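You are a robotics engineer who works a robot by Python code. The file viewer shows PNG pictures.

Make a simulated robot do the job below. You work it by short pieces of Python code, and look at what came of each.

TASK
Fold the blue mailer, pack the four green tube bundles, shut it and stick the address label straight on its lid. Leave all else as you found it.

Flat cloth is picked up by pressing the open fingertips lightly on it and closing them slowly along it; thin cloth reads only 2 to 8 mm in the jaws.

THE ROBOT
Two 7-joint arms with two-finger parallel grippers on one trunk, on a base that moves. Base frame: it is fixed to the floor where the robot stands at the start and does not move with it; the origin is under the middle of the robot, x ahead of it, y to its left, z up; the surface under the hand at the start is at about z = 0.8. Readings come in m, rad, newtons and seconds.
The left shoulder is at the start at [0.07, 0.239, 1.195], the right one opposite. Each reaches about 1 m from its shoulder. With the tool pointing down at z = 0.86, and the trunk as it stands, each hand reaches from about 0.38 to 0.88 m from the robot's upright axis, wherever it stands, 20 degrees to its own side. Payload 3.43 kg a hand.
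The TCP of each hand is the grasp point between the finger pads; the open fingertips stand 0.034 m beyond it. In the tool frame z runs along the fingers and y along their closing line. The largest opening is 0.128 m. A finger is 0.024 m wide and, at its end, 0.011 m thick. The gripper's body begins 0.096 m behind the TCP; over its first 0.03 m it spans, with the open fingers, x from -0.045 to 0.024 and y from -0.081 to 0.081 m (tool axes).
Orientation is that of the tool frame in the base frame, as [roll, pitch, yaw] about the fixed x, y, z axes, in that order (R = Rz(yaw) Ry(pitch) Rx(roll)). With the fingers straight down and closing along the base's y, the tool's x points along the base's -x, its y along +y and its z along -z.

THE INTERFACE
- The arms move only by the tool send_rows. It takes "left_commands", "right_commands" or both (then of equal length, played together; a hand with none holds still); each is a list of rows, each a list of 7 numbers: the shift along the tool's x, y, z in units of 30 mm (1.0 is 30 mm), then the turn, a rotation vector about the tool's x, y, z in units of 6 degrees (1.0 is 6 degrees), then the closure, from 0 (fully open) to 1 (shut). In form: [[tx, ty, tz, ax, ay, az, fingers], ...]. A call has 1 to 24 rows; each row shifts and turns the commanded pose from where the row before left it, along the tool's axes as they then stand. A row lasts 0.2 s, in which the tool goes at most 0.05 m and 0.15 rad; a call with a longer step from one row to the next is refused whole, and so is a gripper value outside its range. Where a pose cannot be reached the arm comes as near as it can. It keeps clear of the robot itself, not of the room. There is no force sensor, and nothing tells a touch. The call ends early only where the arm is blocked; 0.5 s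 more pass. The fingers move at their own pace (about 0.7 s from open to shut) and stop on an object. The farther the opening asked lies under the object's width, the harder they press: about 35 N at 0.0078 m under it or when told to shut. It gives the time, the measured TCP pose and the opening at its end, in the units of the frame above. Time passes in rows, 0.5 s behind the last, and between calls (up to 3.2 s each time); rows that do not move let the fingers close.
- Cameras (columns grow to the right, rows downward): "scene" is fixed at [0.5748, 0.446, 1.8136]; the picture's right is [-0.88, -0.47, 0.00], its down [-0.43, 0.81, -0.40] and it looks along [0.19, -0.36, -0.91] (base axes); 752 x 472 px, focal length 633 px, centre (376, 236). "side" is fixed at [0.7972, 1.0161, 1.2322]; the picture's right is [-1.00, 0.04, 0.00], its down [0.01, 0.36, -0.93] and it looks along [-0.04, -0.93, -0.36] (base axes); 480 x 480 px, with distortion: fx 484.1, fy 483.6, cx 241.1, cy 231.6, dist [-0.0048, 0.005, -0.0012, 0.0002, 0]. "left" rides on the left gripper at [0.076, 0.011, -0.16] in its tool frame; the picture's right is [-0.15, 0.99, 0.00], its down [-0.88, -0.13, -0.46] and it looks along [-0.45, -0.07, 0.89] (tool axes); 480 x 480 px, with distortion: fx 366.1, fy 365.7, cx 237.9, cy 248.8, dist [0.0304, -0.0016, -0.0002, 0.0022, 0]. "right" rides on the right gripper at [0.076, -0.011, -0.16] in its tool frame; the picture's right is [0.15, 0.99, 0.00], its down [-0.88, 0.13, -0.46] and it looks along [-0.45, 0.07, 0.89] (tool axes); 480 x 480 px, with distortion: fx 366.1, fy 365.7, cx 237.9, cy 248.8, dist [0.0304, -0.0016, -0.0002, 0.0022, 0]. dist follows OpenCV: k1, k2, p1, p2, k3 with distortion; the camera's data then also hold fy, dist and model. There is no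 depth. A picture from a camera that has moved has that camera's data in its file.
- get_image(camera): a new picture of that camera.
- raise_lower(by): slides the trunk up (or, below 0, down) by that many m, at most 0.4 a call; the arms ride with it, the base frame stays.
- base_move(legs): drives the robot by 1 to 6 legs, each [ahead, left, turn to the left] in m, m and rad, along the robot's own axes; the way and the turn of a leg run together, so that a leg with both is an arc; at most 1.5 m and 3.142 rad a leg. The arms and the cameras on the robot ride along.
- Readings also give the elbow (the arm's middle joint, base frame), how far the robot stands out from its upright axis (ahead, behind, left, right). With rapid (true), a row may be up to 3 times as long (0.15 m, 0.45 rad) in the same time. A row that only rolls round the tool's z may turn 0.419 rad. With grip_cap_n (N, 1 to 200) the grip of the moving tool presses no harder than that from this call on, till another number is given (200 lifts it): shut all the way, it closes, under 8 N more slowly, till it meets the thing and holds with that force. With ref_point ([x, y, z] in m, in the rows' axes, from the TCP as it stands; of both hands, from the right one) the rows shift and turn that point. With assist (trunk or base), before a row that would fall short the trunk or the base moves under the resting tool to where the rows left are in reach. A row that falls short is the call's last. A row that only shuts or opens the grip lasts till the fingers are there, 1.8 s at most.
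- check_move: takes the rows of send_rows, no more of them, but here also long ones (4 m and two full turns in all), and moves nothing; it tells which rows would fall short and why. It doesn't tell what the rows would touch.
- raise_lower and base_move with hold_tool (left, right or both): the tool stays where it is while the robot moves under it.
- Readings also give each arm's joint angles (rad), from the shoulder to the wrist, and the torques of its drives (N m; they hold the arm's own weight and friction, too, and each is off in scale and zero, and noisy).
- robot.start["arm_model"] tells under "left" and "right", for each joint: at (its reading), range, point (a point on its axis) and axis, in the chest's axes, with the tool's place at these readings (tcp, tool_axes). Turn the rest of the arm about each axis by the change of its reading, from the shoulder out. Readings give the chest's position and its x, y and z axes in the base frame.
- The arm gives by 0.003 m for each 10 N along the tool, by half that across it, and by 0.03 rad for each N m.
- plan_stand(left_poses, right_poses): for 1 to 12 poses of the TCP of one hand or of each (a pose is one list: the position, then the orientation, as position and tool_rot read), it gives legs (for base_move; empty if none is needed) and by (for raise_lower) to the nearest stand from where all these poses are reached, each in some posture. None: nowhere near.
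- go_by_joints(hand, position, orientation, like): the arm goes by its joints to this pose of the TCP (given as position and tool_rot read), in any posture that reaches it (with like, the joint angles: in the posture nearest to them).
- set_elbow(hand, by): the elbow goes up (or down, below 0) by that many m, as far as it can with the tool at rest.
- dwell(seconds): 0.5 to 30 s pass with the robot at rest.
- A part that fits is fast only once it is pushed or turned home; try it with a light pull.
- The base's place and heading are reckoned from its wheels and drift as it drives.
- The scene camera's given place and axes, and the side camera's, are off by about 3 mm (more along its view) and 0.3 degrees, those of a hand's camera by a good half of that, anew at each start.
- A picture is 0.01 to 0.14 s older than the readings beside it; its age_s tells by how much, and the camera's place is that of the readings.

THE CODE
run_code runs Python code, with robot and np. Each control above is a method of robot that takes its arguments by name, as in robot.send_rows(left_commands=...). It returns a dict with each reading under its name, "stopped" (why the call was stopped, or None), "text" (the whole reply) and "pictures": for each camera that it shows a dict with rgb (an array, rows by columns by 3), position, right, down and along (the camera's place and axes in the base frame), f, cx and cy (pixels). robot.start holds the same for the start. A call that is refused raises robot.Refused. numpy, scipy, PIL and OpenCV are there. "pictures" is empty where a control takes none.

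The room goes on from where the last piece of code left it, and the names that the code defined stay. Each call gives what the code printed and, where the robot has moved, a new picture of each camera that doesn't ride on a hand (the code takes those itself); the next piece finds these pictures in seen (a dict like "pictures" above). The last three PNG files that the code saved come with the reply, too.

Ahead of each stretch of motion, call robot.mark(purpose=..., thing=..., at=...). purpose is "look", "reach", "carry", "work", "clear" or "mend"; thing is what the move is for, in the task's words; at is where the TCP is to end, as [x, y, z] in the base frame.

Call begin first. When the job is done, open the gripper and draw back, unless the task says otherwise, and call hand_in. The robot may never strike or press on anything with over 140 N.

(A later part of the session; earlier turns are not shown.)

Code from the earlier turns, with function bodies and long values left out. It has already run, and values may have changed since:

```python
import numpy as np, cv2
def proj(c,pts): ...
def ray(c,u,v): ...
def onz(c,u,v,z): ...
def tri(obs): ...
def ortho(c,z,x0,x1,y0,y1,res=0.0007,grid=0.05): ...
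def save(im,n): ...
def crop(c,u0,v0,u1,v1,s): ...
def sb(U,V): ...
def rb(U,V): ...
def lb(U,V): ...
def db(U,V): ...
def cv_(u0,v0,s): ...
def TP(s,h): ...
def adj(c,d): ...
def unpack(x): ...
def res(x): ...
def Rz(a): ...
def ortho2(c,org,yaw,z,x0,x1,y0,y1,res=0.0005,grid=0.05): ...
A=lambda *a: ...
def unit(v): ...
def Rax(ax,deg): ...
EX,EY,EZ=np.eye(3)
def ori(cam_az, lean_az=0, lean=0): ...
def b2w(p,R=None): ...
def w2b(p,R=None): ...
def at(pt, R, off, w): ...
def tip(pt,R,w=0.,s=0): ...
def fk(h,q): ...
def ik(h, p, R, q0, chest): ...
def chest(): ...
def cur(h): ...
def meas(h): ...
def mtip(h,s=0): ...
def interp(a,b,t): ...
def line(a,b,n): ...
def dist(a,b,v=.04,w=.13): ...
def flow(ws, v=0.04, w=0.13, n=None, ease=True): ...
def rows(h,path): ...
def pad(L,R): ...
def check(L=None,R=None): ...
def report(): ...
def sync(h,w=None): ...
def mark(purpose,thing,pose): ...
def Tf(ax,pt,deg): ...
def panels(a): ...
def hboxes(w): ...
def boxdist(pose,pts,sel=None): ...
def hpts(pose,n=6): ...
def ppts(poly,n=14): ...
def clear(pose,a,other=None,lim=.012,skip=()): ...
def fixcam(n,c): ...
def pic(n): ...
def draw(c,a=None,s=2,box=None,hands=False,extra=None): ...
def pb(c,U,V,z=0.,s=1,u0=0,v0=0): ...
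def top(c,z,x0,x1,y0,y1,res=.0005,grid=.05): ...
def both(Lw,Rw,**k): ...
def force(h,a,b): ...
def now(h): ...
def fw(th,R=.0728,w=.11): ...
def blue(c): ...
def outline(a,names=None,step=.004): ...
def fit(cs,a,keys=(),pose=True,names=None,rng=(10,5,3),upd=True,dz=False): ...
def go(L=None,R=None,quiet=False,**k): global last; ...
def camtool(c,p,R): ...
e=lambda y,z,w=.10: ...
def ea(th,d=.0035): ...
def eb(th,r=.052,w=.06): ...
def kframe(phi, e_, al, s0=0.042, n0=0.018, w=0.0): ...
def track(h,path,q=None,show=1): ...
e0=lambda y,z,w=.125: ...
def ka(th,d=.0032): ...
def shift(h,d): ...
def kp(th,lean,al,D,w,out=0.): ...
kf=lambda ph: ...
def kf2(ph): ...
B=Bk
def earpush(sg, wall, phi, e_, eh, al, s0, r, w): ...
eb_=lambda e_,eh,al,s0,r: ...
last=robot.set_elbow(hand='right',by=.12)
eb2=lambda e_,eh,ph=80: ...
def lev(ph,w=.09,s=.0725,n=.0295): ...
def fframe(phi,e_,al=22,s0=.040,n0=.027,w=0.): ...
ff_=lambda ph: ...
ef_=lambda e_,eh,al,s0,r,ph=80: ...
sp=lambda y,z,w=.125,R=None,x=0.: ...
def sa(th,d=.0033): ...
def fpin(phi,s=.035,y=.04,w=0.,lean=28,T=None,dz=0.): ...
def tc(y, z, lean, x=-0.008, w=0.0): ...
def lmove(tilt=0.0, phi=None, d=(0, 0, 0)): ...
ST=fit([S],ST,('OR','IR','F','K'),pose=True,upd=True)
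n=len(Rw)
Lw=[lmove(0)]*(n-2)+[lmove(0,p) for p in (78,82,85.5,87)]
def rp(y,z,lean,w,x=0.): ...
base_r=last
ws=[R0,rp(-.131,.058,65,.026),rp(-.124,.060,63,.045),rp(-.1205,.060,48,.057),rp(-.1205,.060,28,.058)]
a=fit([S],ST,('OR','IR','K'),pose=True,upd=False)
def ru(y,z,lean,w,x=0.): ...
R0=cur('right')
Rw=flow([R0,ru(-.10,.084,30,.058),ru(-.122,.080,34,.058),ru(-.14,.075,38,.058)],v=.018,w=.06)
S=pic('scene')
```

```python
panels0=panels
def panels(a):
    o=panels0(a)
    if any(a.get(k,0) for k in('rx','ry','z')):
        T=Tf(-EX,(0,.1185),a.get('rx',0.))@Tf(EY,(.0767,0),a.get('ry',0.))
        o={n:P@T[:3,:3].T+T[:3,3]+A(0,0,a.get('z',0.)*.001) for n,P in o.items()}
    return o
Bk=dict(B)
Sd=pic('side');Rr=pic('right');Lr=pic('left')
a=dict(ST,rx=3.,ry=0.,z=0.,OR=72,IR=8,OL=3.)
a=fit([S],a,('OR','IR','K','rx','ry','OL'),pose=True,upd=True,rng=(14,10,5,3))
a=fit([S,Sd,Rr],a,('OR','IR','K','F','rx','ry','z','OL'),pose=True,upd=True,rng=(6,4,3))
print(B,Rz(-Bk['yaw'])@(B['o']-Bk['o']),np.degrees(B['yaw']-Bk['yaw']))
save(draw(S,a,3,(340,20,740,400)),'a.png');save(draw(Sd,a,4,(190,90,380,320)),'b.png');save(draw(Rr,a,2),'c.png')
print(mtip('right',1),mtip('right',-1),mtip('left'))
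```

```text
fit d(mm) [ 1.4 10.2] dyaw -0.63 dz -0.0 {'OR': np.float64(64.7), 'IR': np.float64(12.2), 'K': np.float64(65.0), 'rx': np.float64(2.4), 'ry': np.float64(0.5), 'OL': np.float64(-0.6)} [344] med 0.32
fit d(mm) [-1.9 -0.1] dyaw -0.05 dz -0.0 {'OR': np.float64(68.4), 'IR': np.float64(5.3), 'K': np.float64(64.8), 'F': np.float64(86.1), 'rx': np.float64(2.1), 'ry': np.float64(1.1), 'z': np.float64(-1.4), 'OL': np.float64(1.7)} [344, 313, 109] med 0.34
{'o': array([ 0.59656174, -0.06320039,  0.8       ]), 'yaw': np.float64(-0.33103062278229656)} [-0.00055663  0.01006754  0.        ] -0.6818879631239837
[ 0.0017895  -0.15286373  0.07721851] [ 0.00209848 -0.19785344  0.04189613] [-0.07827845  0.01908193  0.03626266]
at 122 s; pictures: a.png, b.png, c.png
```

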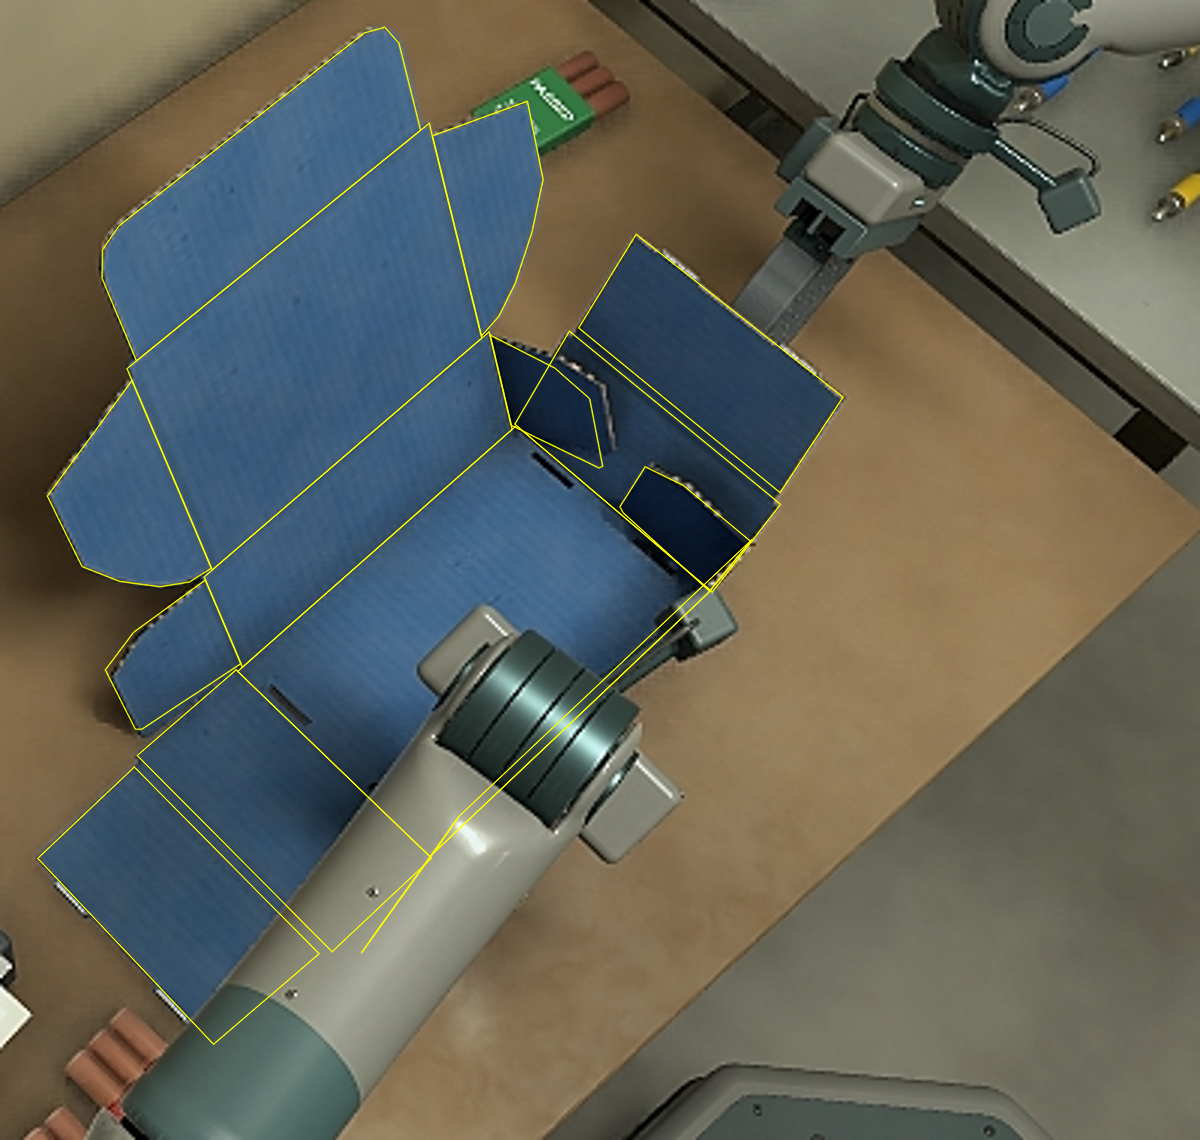

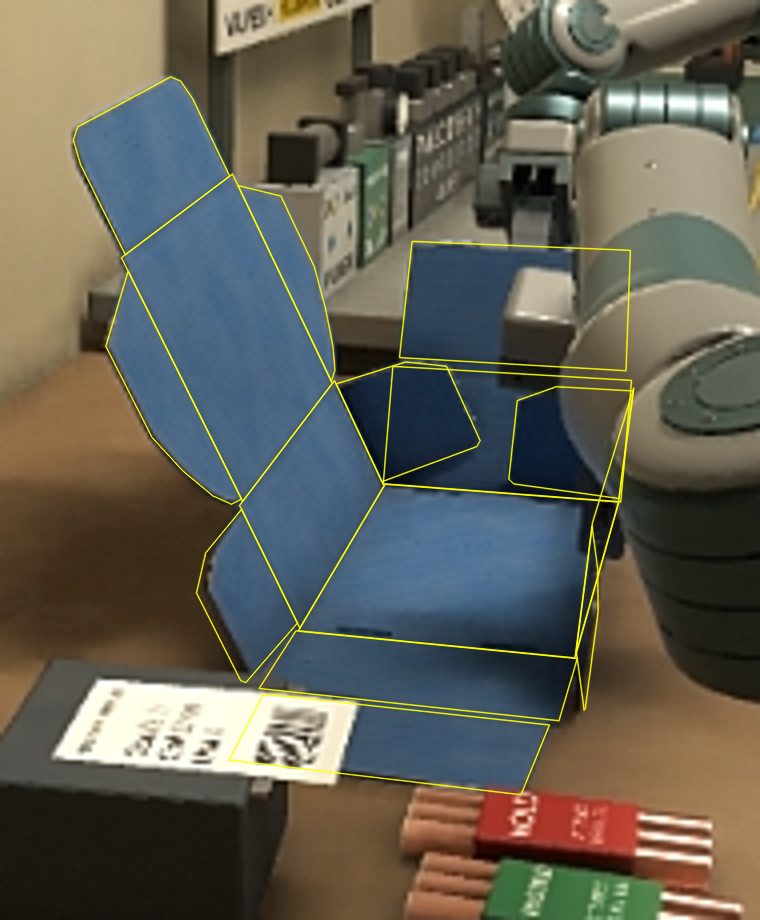

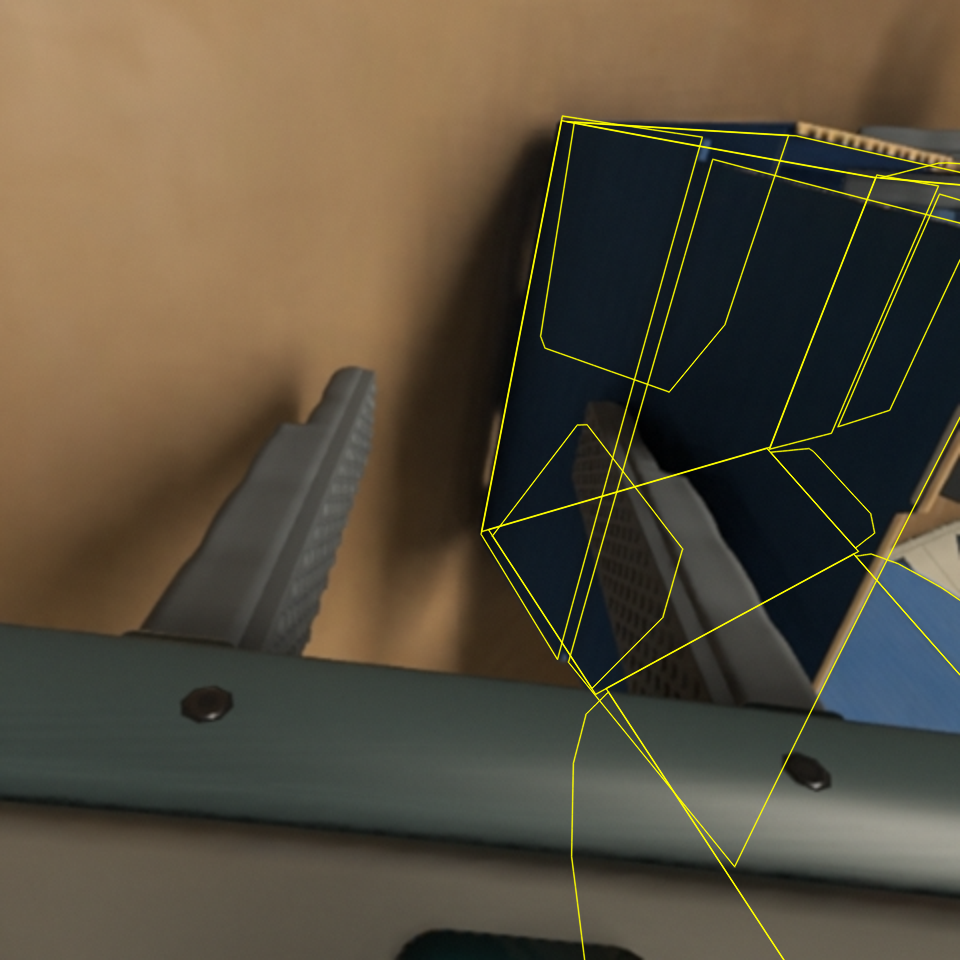

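```python
Lm=meas('left');Lc=cur('left')
Ti=np.linalg.inv(Tf(-EX,(0,.1185),2.3)@Tf(EY,(.0767,0),.7))
Lg=(Ti[:3,:3]@Lm[0]+Ti[:3,3]+(Lc[0]-Lm[0])+A(0,-.012,-.0012),Ti[:3,:3]@Lc[1],0.)
print((Lg[0]-Lc[0])*1000)
R0=cur('right')
Rw=flow([R0,tc(-.172,.069,42,0,.046),tc(-.199,.056,46,0,.038),tc(-.215,.068,50,0,.046),tc(-.223,.083,54,0,.056)],v=.016,w=.06)
Lw=[Lc]*2+line(Lc,Lg,4)
for p in Rw:
    h=hpts(p);m=h[:,1]<-.40;print((p[0]*1000).round(),h[:,2].min().round(3),h[m][:,2].min().round(3) if m.any() else None)
mark('mend','blue mailer right side wall',Rw[-1])
go(Lw,Rw)
B['o']=b2w(A(0,-.012,0))
S=pic('scene');Sd=pic('side');Rr=pic('right')
a.update(rx=0.,ry=0.,z=0.,OR=48,IR=5,OL=0.,eKR=75,eFR=85)
a=fit([S,Sd],a,('OR','IR','K','F','rx'),pose=True,upd=True,rng=(12,8,5,3))
save(draw(S,a,3,(340,20,740,400)),'a.png');save(draw(Sd,a,4,(190,90,380,320)),'b.png');save(draw(Rr,a,2),'c.png')
```

```text
[ -0.74546757 -14.55704381  -6.54781063]
[   2. -202.   80.] 0.03 0.25
[   0. -216.   73.] 0.025 0.215
[  -0. -230.   65.] 0.018 0.18
[  -0. -244.   58.] 0.013 0.126
[  -0. -260.   62.] 0.015 0.079
[  -0. -270.   68.] 0.018 0.066
[  -0. -273.   71.] 0.02 0.066
left tcp [-81.8  20.   61.5] err [-1.3 -2.8  2.5] rot [ 0.1 -0.1 -0.1] w 0.0026 q [ 1.02  0.65 -1.26  2.2  -2.01  1.32 -0.11] tq [14.44, 1.43, 11.03, 2.58, 0.51, -0.02, -0.04]
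right tcp [-1.000e-01 -2.746e+02  7.170e+01] err [-0.1 -1.2  0.3] rot [-0.1 -0.2  0.1] w 0.0564 q [ 1.18  1.03 -1.49  1.6   2.33 -0.98  0.11] tq [21.67, 5.27, 10.1, 1.4, 0.35, 0.07, 0.03]
fit d(mm) [-0.9 -0.2] dyaw -0.09 dz 0.0 {'OR': np.float64(49.2), 'IR': np.float64(-4.7), 'K': np.float64(64.7), 'F': np.float64(88.4), 'rx': np.float64(0.0)} [330, 318] med 0.39
at 124 s; pictures: scene, side, a.png, b.png, c.png
```

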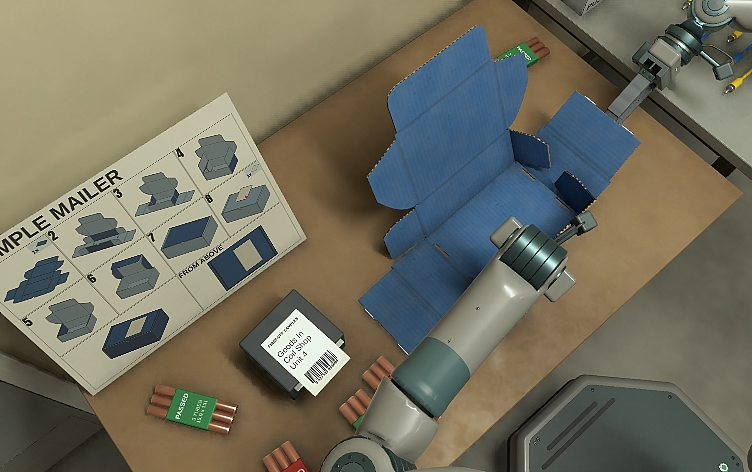

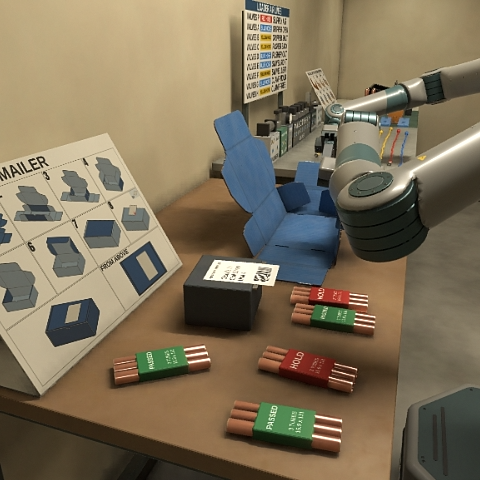

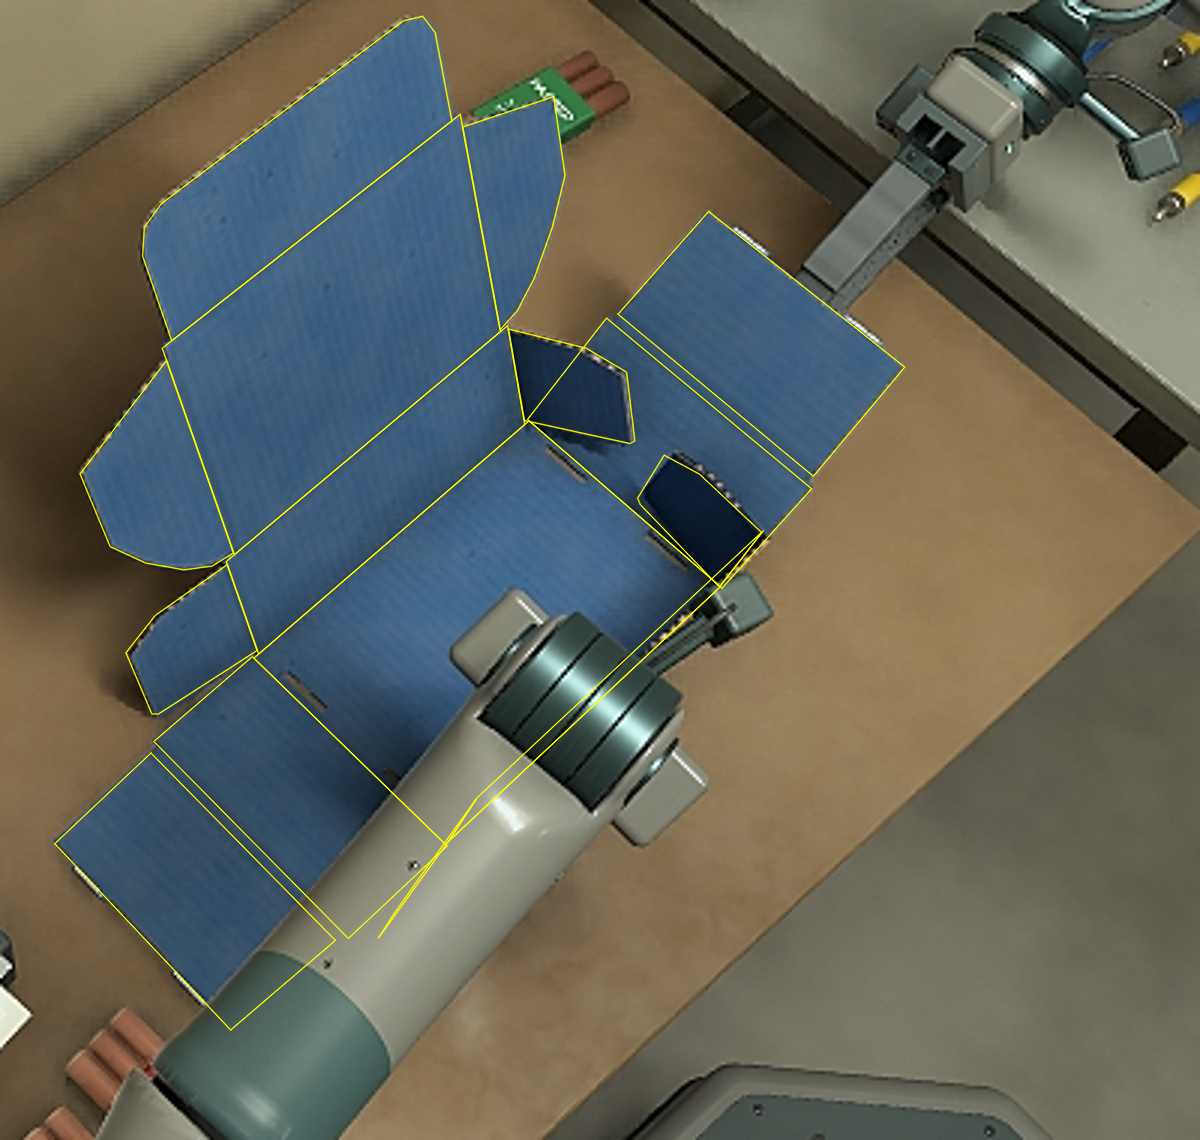

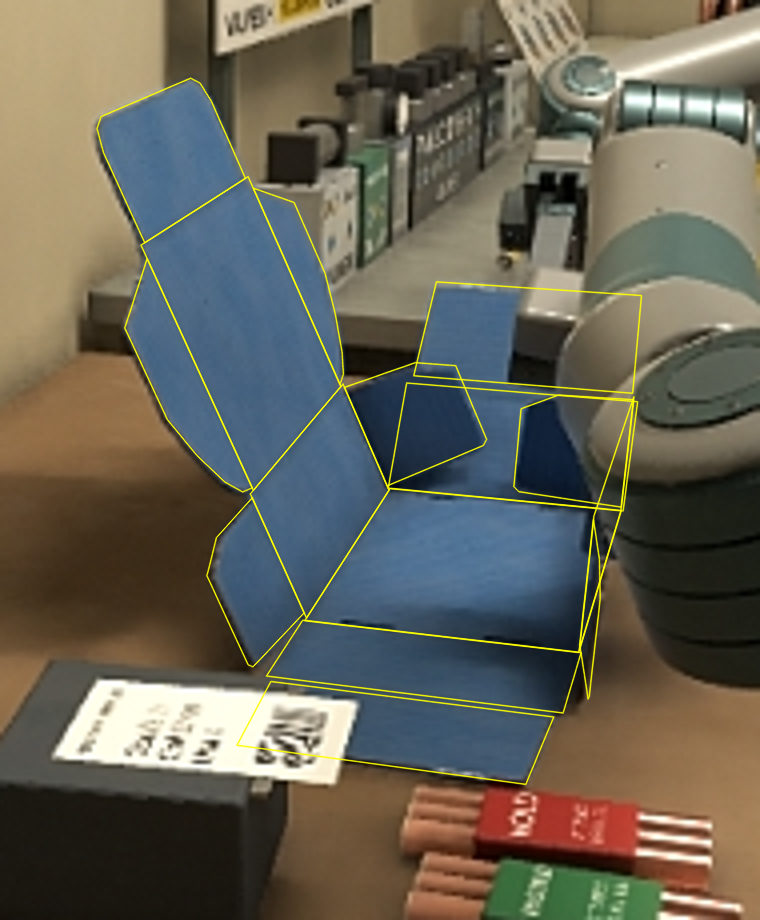

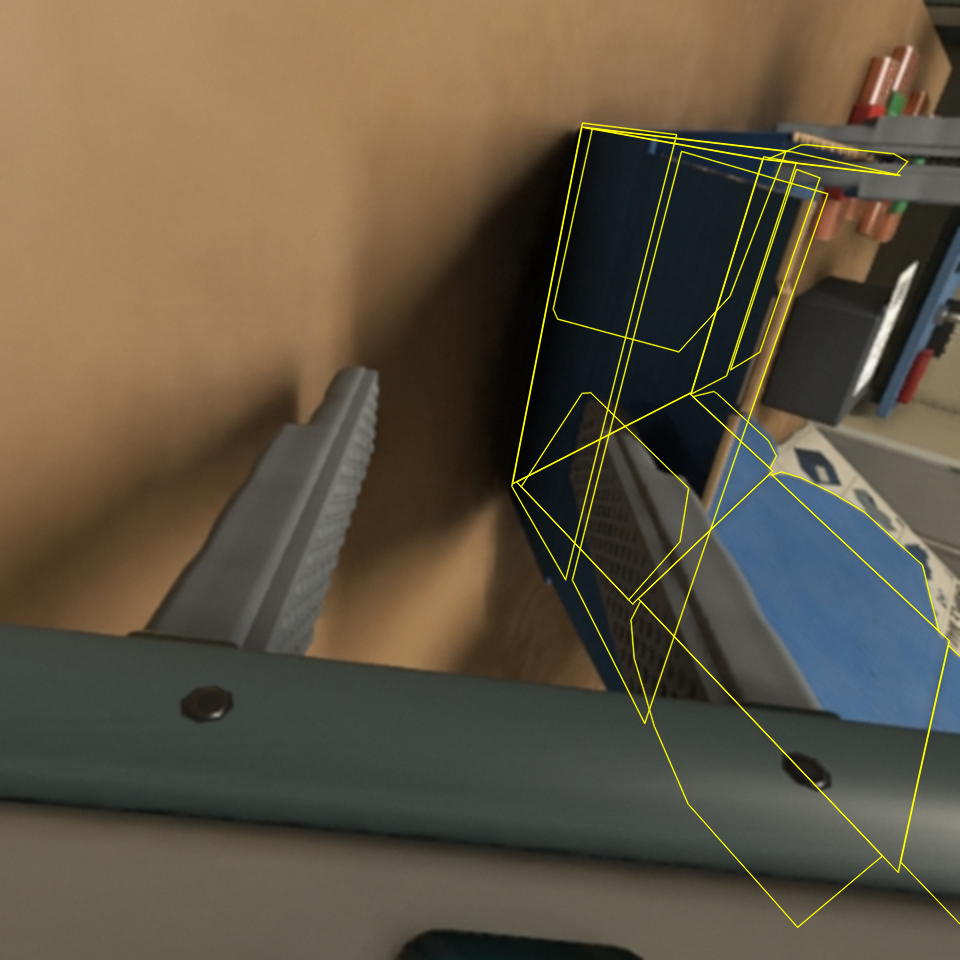

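```python
ST=dict(a,rx=0.,OR=44,IR=2,F=87);base_r=last
R0=cur('right');X=-.038
Rw=flow([R0,tc(-.213,.079,55,-.02,.056),tc(-.204,.089,57,X,.056),tc(-.172,.1115,62,X,.056),tc(-.141,.1204,64,X,.056),tc(-.111,.119,63,X,.056),rp(-.125,.058,54,.056,X)],v=.016,w=.06)
print(len(Rw),clear(Rw[-1],ST,cur('left'),skip=('OR','IR','eFR','eKR')))
mark('work','blue mailer right inner wall',Rw[-1])
go(None,Rw)
print(force('right',base_r,last))
def look(keys=('OR','IR','K','rx'),upd=False,rng=(12,8,5,3),hand='right',**kw):
    global S,Sd,Rr,a
    S=pic('scene');Sd=pic('side');Rr=pic(hand);ST.update(kw)
    a=fit([S,Sd],ST,keys,pose=True,upd=upd,rng=rng)
    save(draw(S,a,3,(340,20,740,400)),'a.png');save(draw(Sd,a,4,(190,90,380,320)),'b.png');save(draw(Rr,a,2),'c.png')
    return a
look(OR=86,IR=55,eKR=90,eFR=90)
```

```text
13 {'hand': ('tip+', 117), 'zmin': np.float64(49.1)}
left tcp [-80.6  34.2  61.2] err [-1.  -0.7  2.2] rot [-0.  -0.1  0.1] w 0.0026 q [ 1.02  0.66 -1.26  2.2  -2.    1.32 -0.11] tq [14.46, -0.03, 11.0, 2.41, 0.68, -0.67, -0.03]
right tcp [ -37.8 -141.2  100.5] err [ 0.2 -5.2 -0.1] rot [-0.2 -0.1 -0.2] w 0.0556 q [ 1.31  0.95 -1.64  1.91  2.15 -0.7   0.48] tq [21.23, -0.53, 8.81, 3.92, 0.6, 0.53, -0.16]
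[ -0.5 -10.5   3.8]
fit d(mm) [-0.4  2.8] dyaw 0.0 dz 0.0 {'OR': np.float64(103.2), 'IR': np.float64(20.9), 'K': np.float64(64.5), 'rx': np.float64(-0.1)} [252, 305] med 0.37
at 127 s; pictures: scene, side, a.png, b.png, c.png
```

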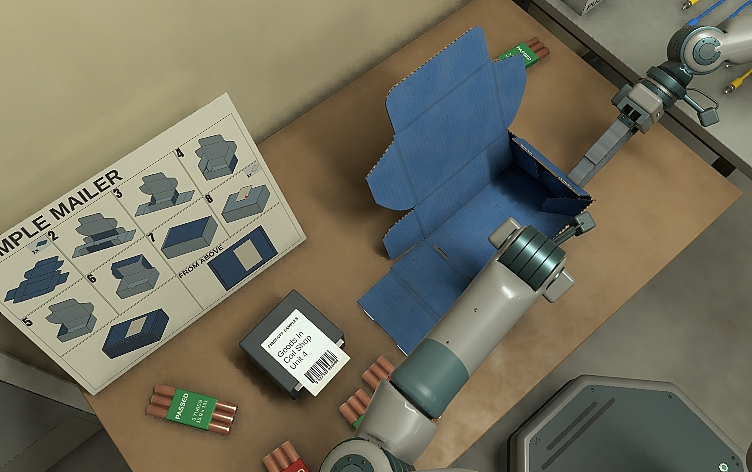

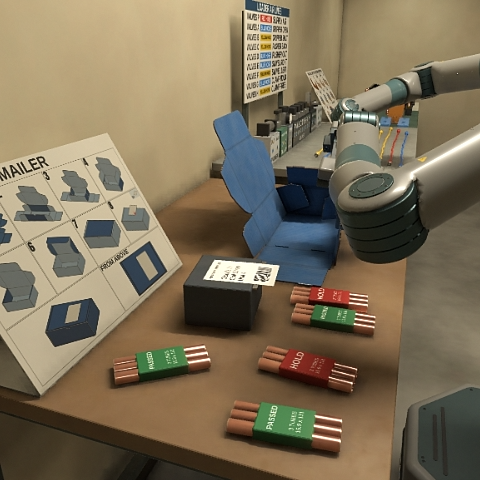

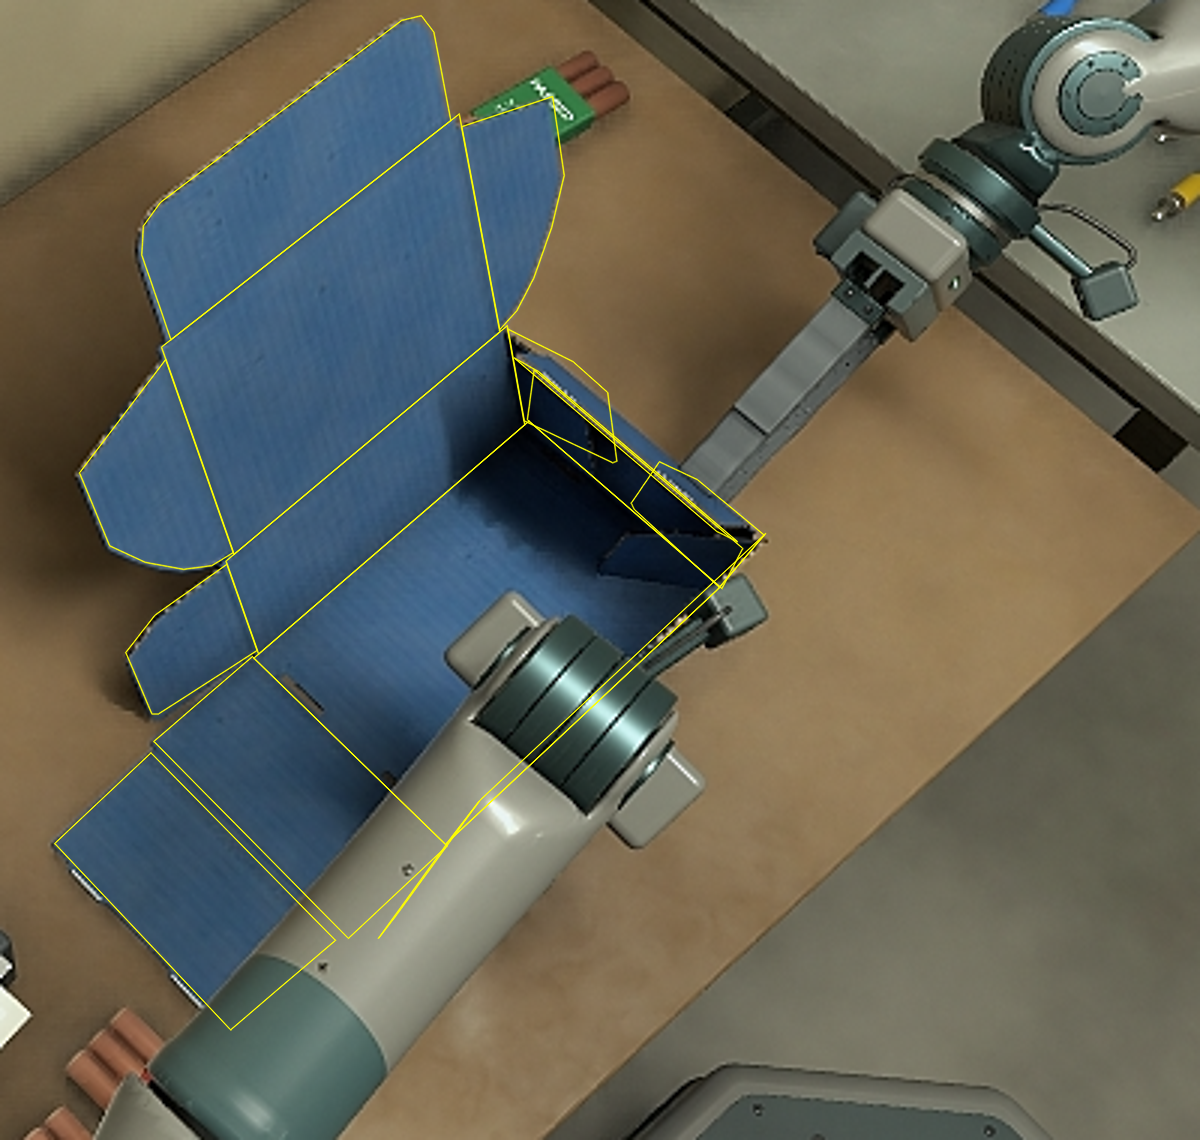

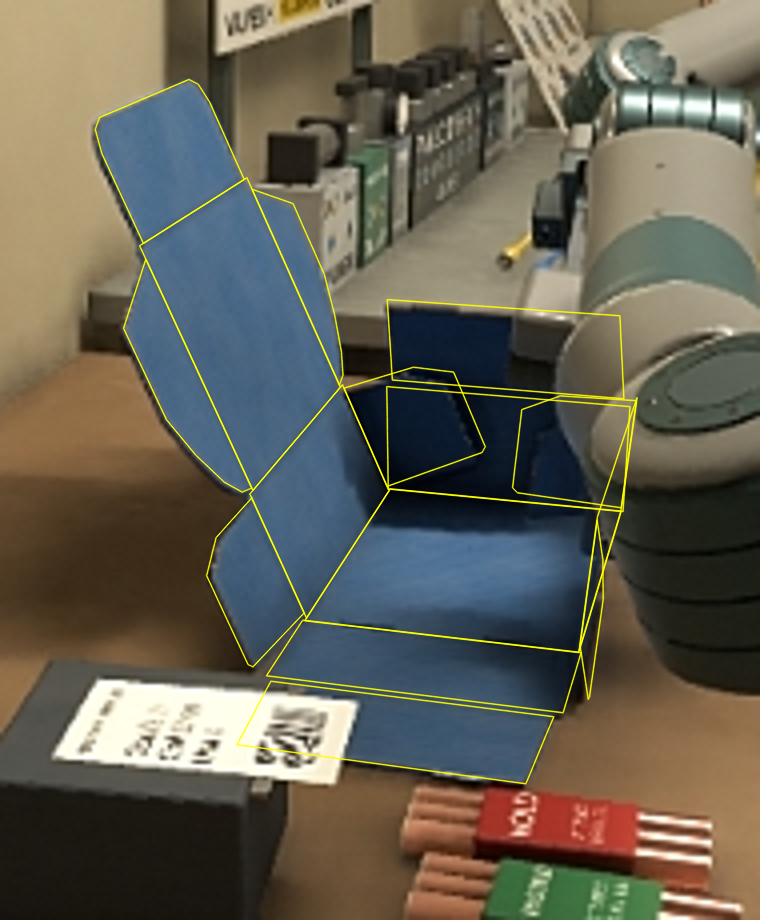

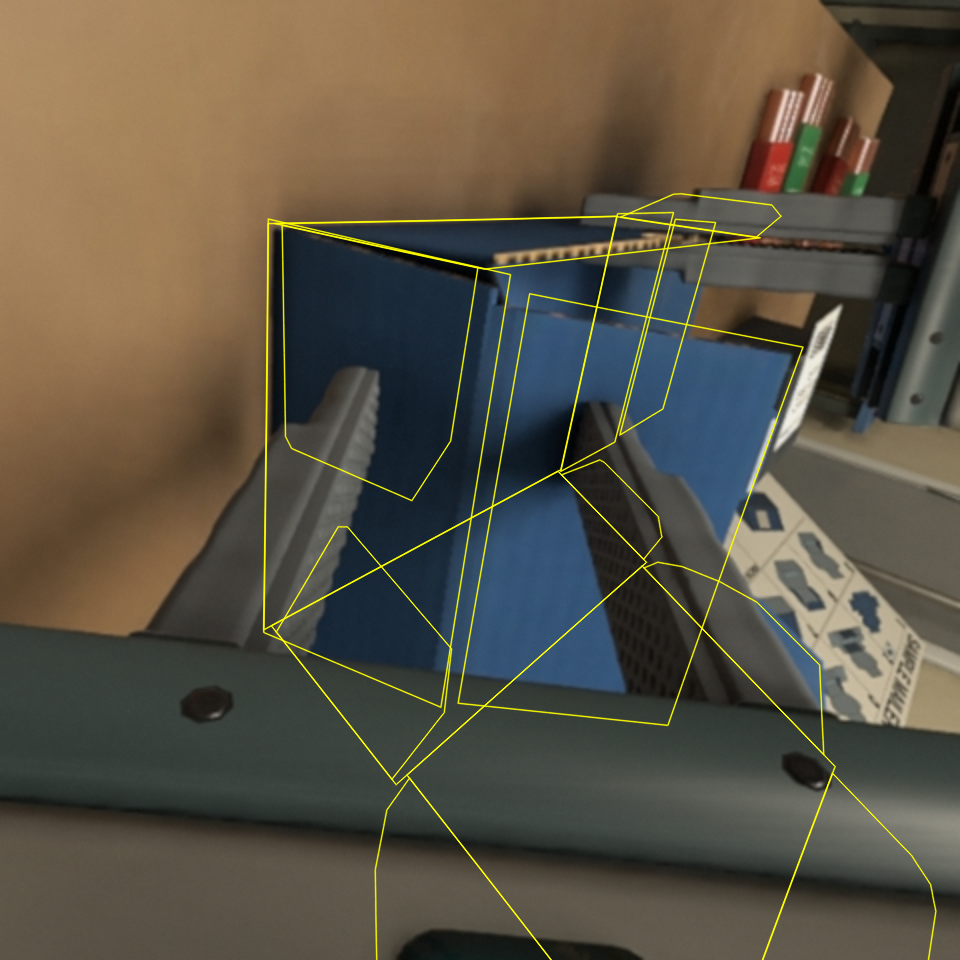

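```python
ST=fit([S,Sd],dict(ST,OR=97,IR=32),('K',),pose=True,upd=True,names=['K','lid','tuck','dL','dR','OL','IL','eKL','base'])
for O_,I_ in((97,32),):
    a=fit([Rr,S,Sd],dict(ST,OR=O_,IR=I_),('OR','IR'),pose=False,rng=(8,5,3),names=['OR','IR'])
a.update(eFR=135,eKR=105)
save(draw(Rr,a,3,(100,80,440,370)),'a.png');save(draw(S,a,8,(490,110,620,230)),'b.png');save(draw(pic('left'),a,2),'c.png')
print(mtip('right',1),mtip('right',-1));print(panels(a)['IR'],panels(a)['OR'])
```

```text
fit d(mm) [-0.6  2.6] dyaw -0.02 dz 0.0 {'K': np.float64(64.4)} [223, 245] med 0.36
fit d(mm) [0. 0.] dyaw 0.0 dz 0.0 {'OR': np.float64(104.0), 'IR': np.float64(19.7)} [16, 6, 14] med 0.15
[-0.03702377 -0.10004146  0.10287945] [-0.03705147 -0.13285208  0.05799267]
[[-0.074      -0.09704936  0.08264688]
 [-0.0707     -0.05456093  0.14626278]
 [ 0.0707     -0.05456093  0.14626278]
 [ 0.074      -0.09704936  0.08264688]] [[-0.078      -0.1185      0.001     ]
 [-0.078      -0.09947838  0.07716054]
 [ 0.078      -0.09947838  0.07716054]
 [ 0.078      -0.1185      0.001     ]]
at 127 s; pictures: a.png, b.png, c.png
```

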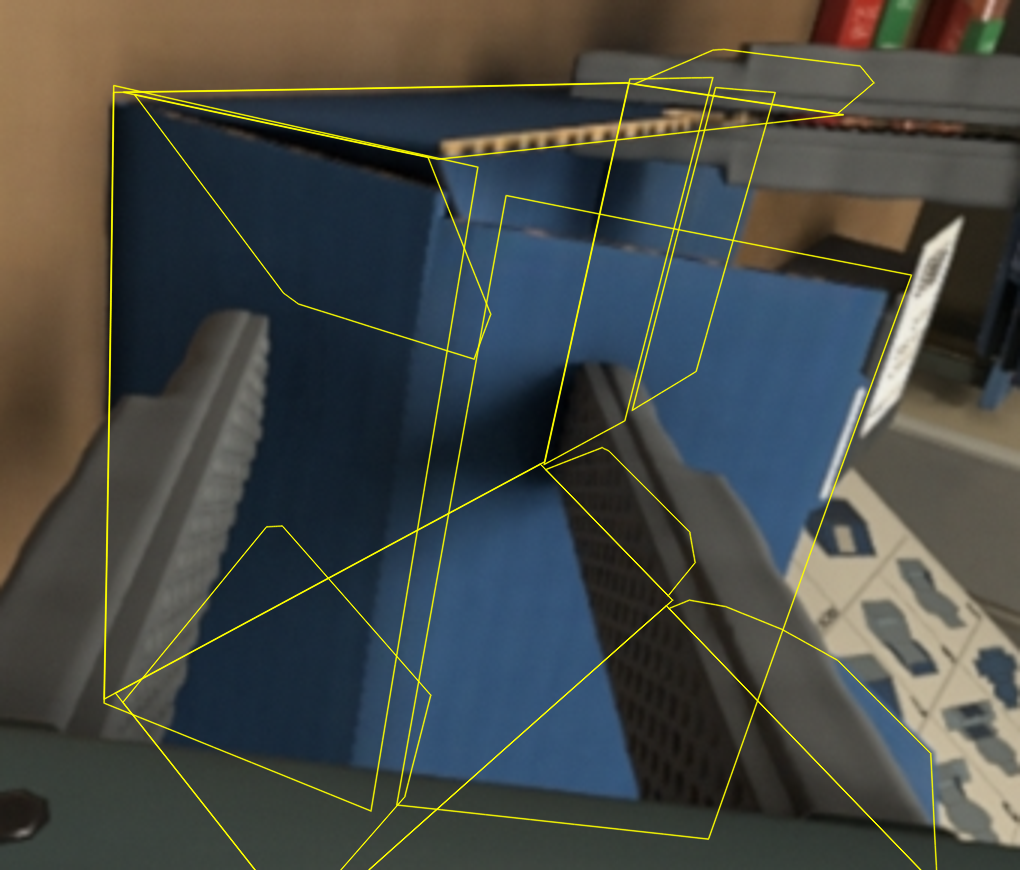

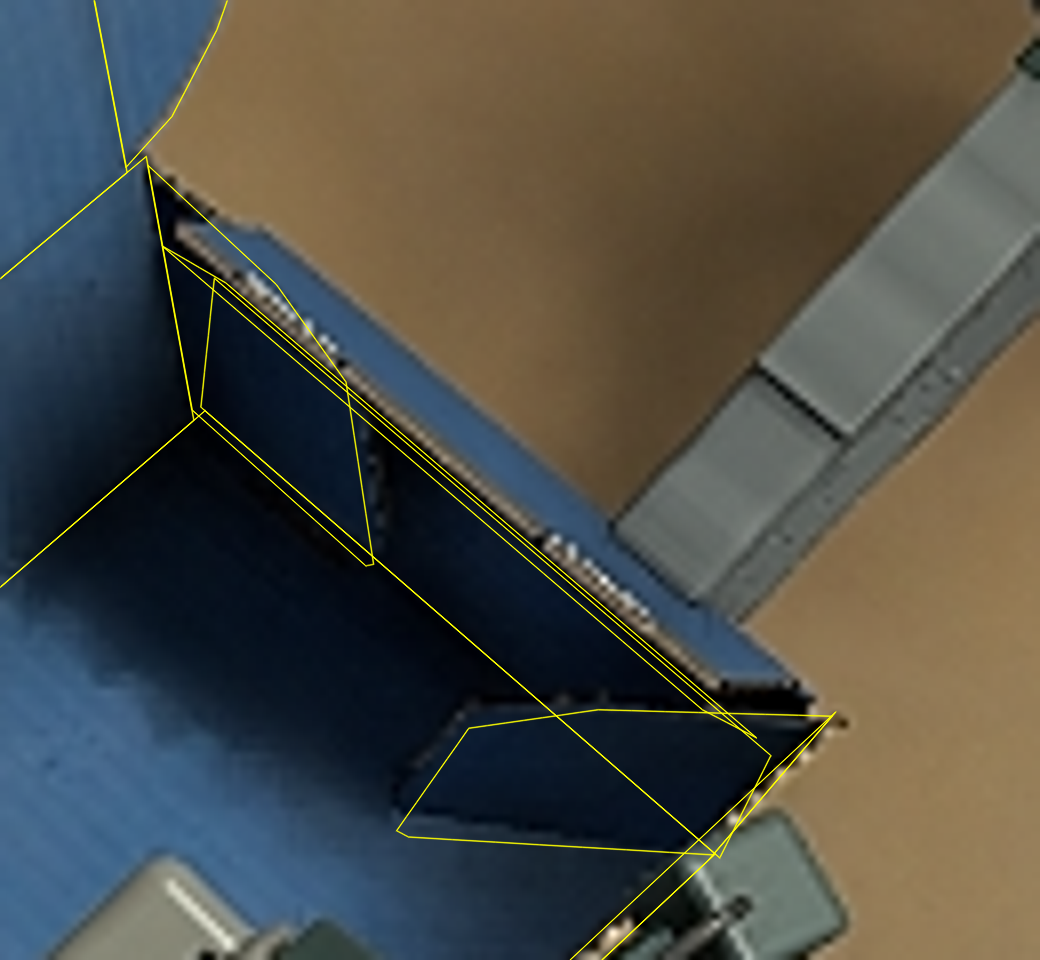

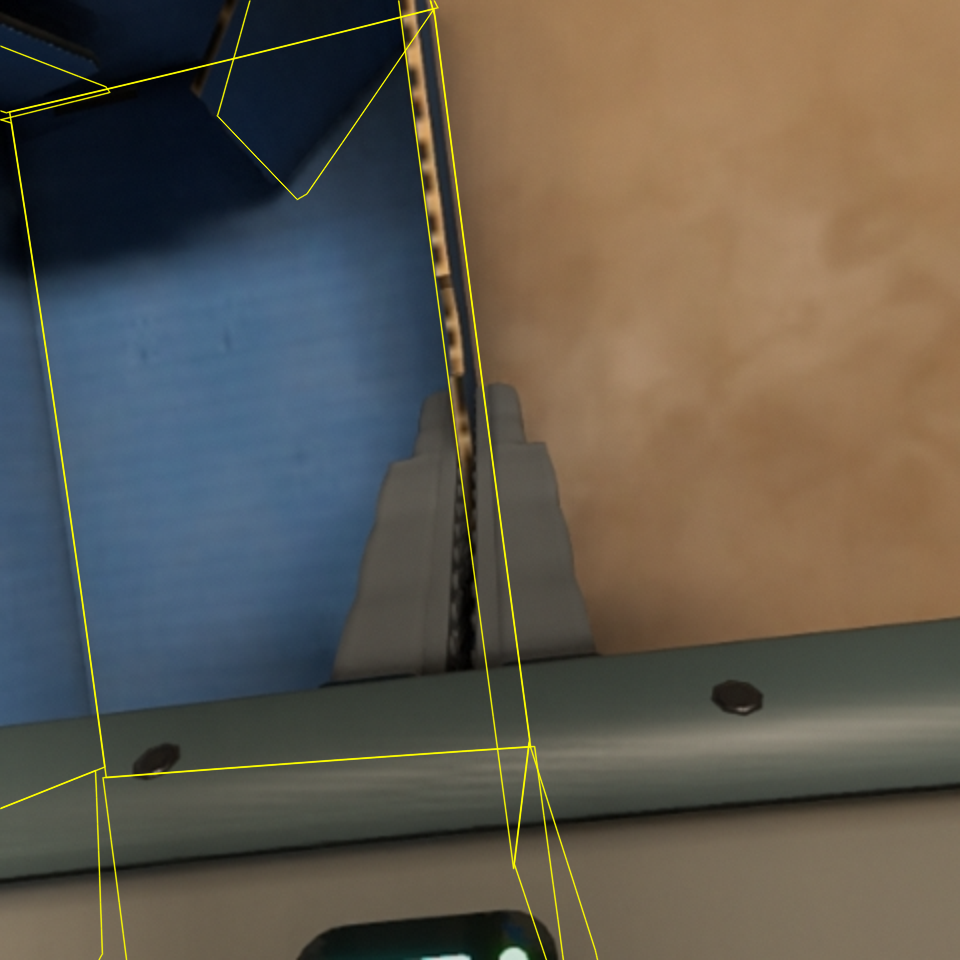

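```python
ST.update(OR=92,IR=38,eFR=128,eKR=102)
R0=cur('right')
Rw=flow([R0,ru(-.098,.096,44,.040,X),ru(-.0945,.082,29,.033,X)],n=7)
mark('work','blue mailer right inner wall',Rw[-1])
go(None,Rw)
print(force('right',base_r,last),mtip('right',1),mtip('right',-1))
look(keys=('K','rx'),OR=88,IR=80,eKR=100,eFR=95)
save(draw(S,a,8,(490,110,620,230)),'a.png')
```

```text
left tcp [-80.5  31.4  61.2] err [-1.4 -0.8  2.2] rot [-0.  -0.2  0.1] w 0.0026 q [ 1.03  0.66 -1.27  2.2  -2.01  1.32 -0.1 ] tq [14.04, 1.12, 11.2, 3.2, 0.74, -0.8, -0.18]
right tcp [ -37.1 -128.2  111.3] err [ 0.9 -2.8  7.6] rot [ 0.7 -0.3  0. ] w 0.0346 q [ 1.64  0.78 -1.88  2.    1.76 -0.84  1.05] tq [17.83, -2.79, 3.67, -0.57, -0.8, -0.99, -0.23]
[-3.7 -5.7 18.1] [-0.0370083  -0.09633072  0.09034555] [-0.03690994 -0.12638139  0.07319599]
fit d(mm) [0.3 0.4] dyaw 0.14 dz -0.0 {'K': np.float64(67.3), 'rx': np.float64(-0.1)} [314, 353] med 0.48
at 129 s; pictures: scene, side, b.png, c.png, a.png
```

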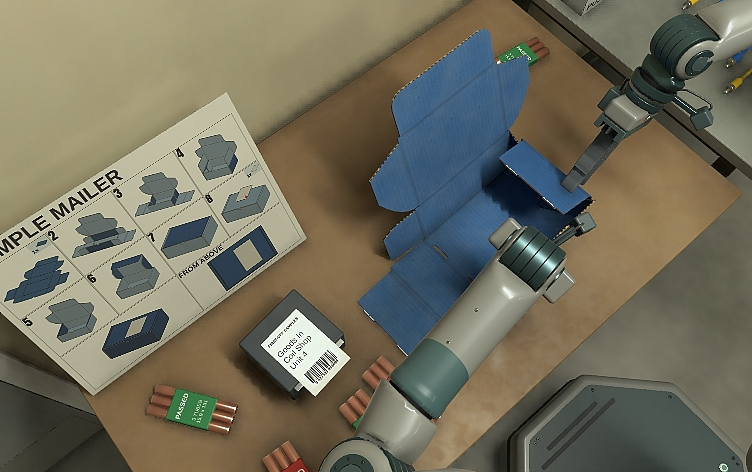

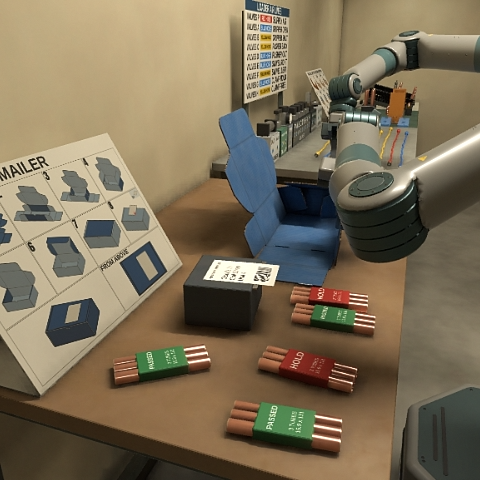

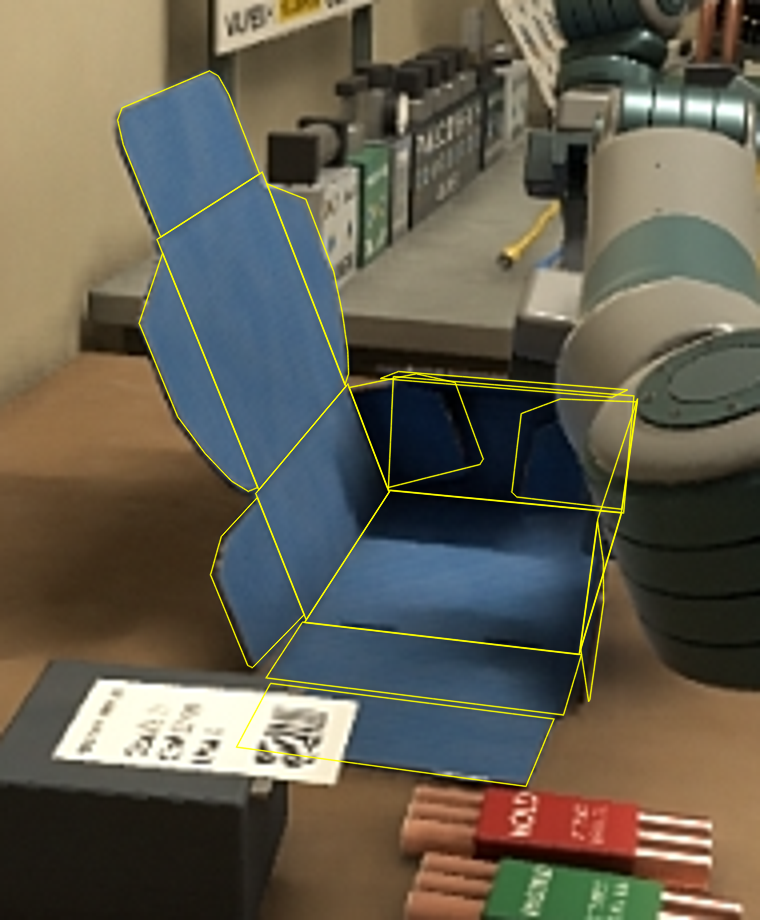

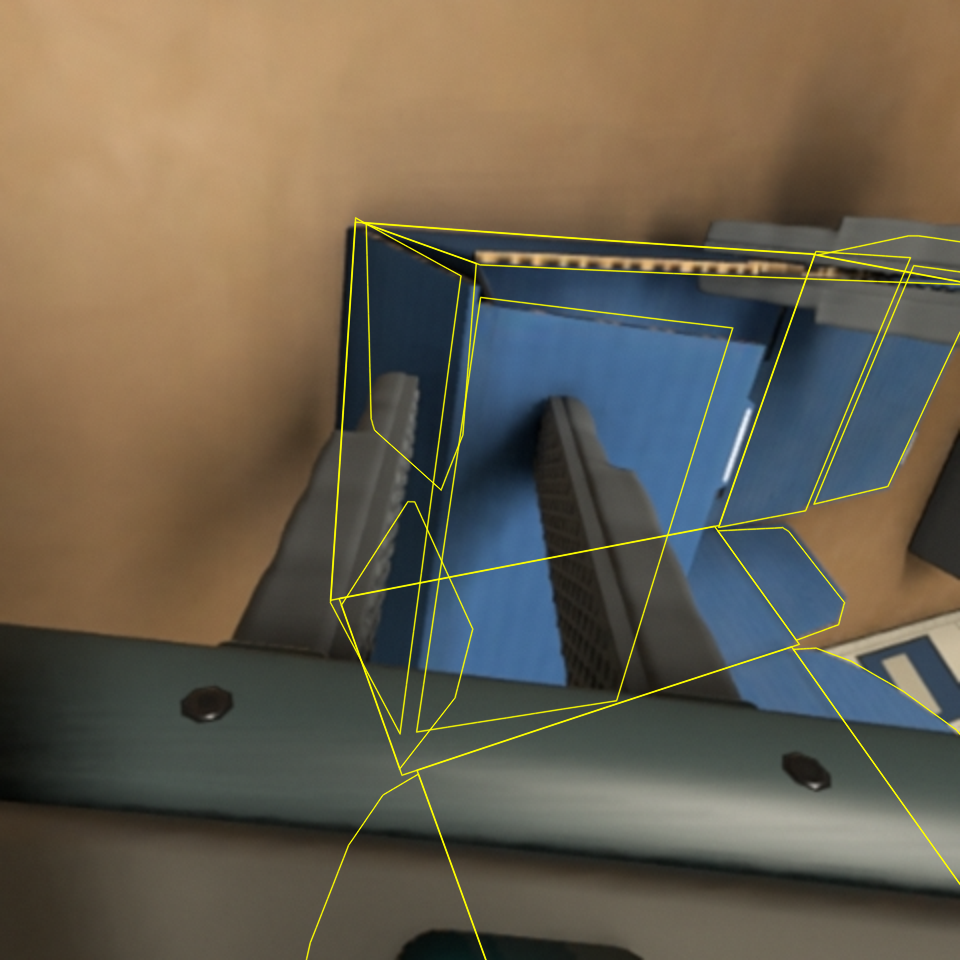

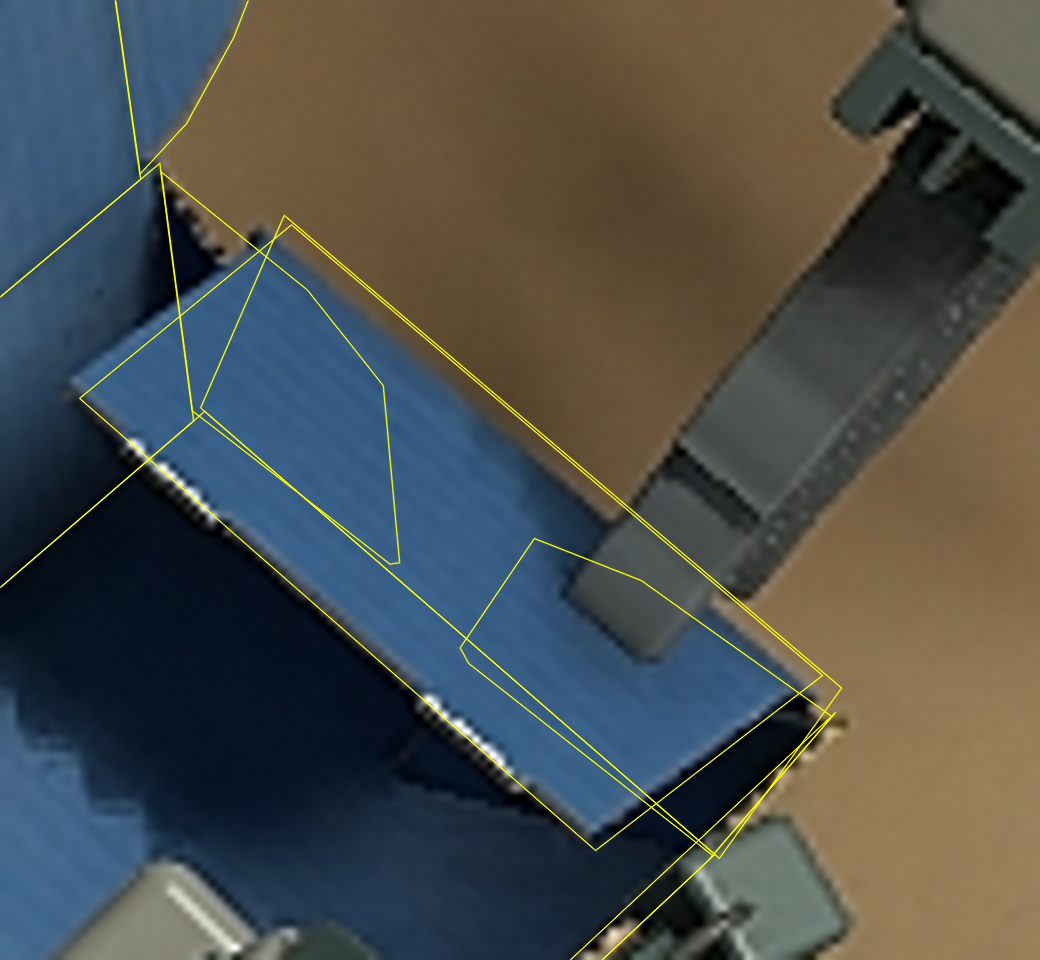

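```python
R0=cur('right')
Rw=flow([R0,ru(-.092,.090,32,.037,X),ru(-.078,.093,29,.051,X),ru(-.056,.092,22,.072,X)],n=7)+[ru(-.061,.090,20,.066,X),ru(-.068,.086,18,.058,X)]
mark('work','blue mailer right inner wall',Rw[-1])
go(None,Rw)
print(force('right',base_r,last),mtip('right',1),mtip('right',-1))
look(keys=('K','rx'),OR=89,IR=82,eKR=100,eFR=95,K=70)
save(draw(S,a,8,(490,110,620,230)),'a.png')
```

```text
left tcp [-80.4  31.6  61.2] err [-1.4 -0.6  2.2] rot [-0.2 -0.   0.1] w 0.0026 q [ 1.03  0.65 -1.27  2.2  -2.    1.32 -0.1 ] tq [13.58, 1.45, 11.11, 2.99, 0.72, -0.49, -0.31]
right tcp [ -38.7 -104.   116.1] err [-0.7  2.1  6.7] rot [ 1.2 -0.6 -0. ] w 0.0591 q [ 1.72  0.64 -1.92  2.    1.66 -0.96  1.26] tq [19.13, -0.65, 2.63, -0.9, -1.01, -1.75, -0.1]
[-3.9  1.3 15.3] [-0.03843136 -0.06492575  0.09369061] [-0.03825028 -0.12074842  0.07428427]
fit d(mm) [0.1 1.3] dyaw 0.27 dz 0.0 {'K': np.float64(69.8), 'rx': np.float64(-0.2)} [311, 296] med 0.46
at 132 s; pictures: scene, side, b.png, c.png, a.png
```

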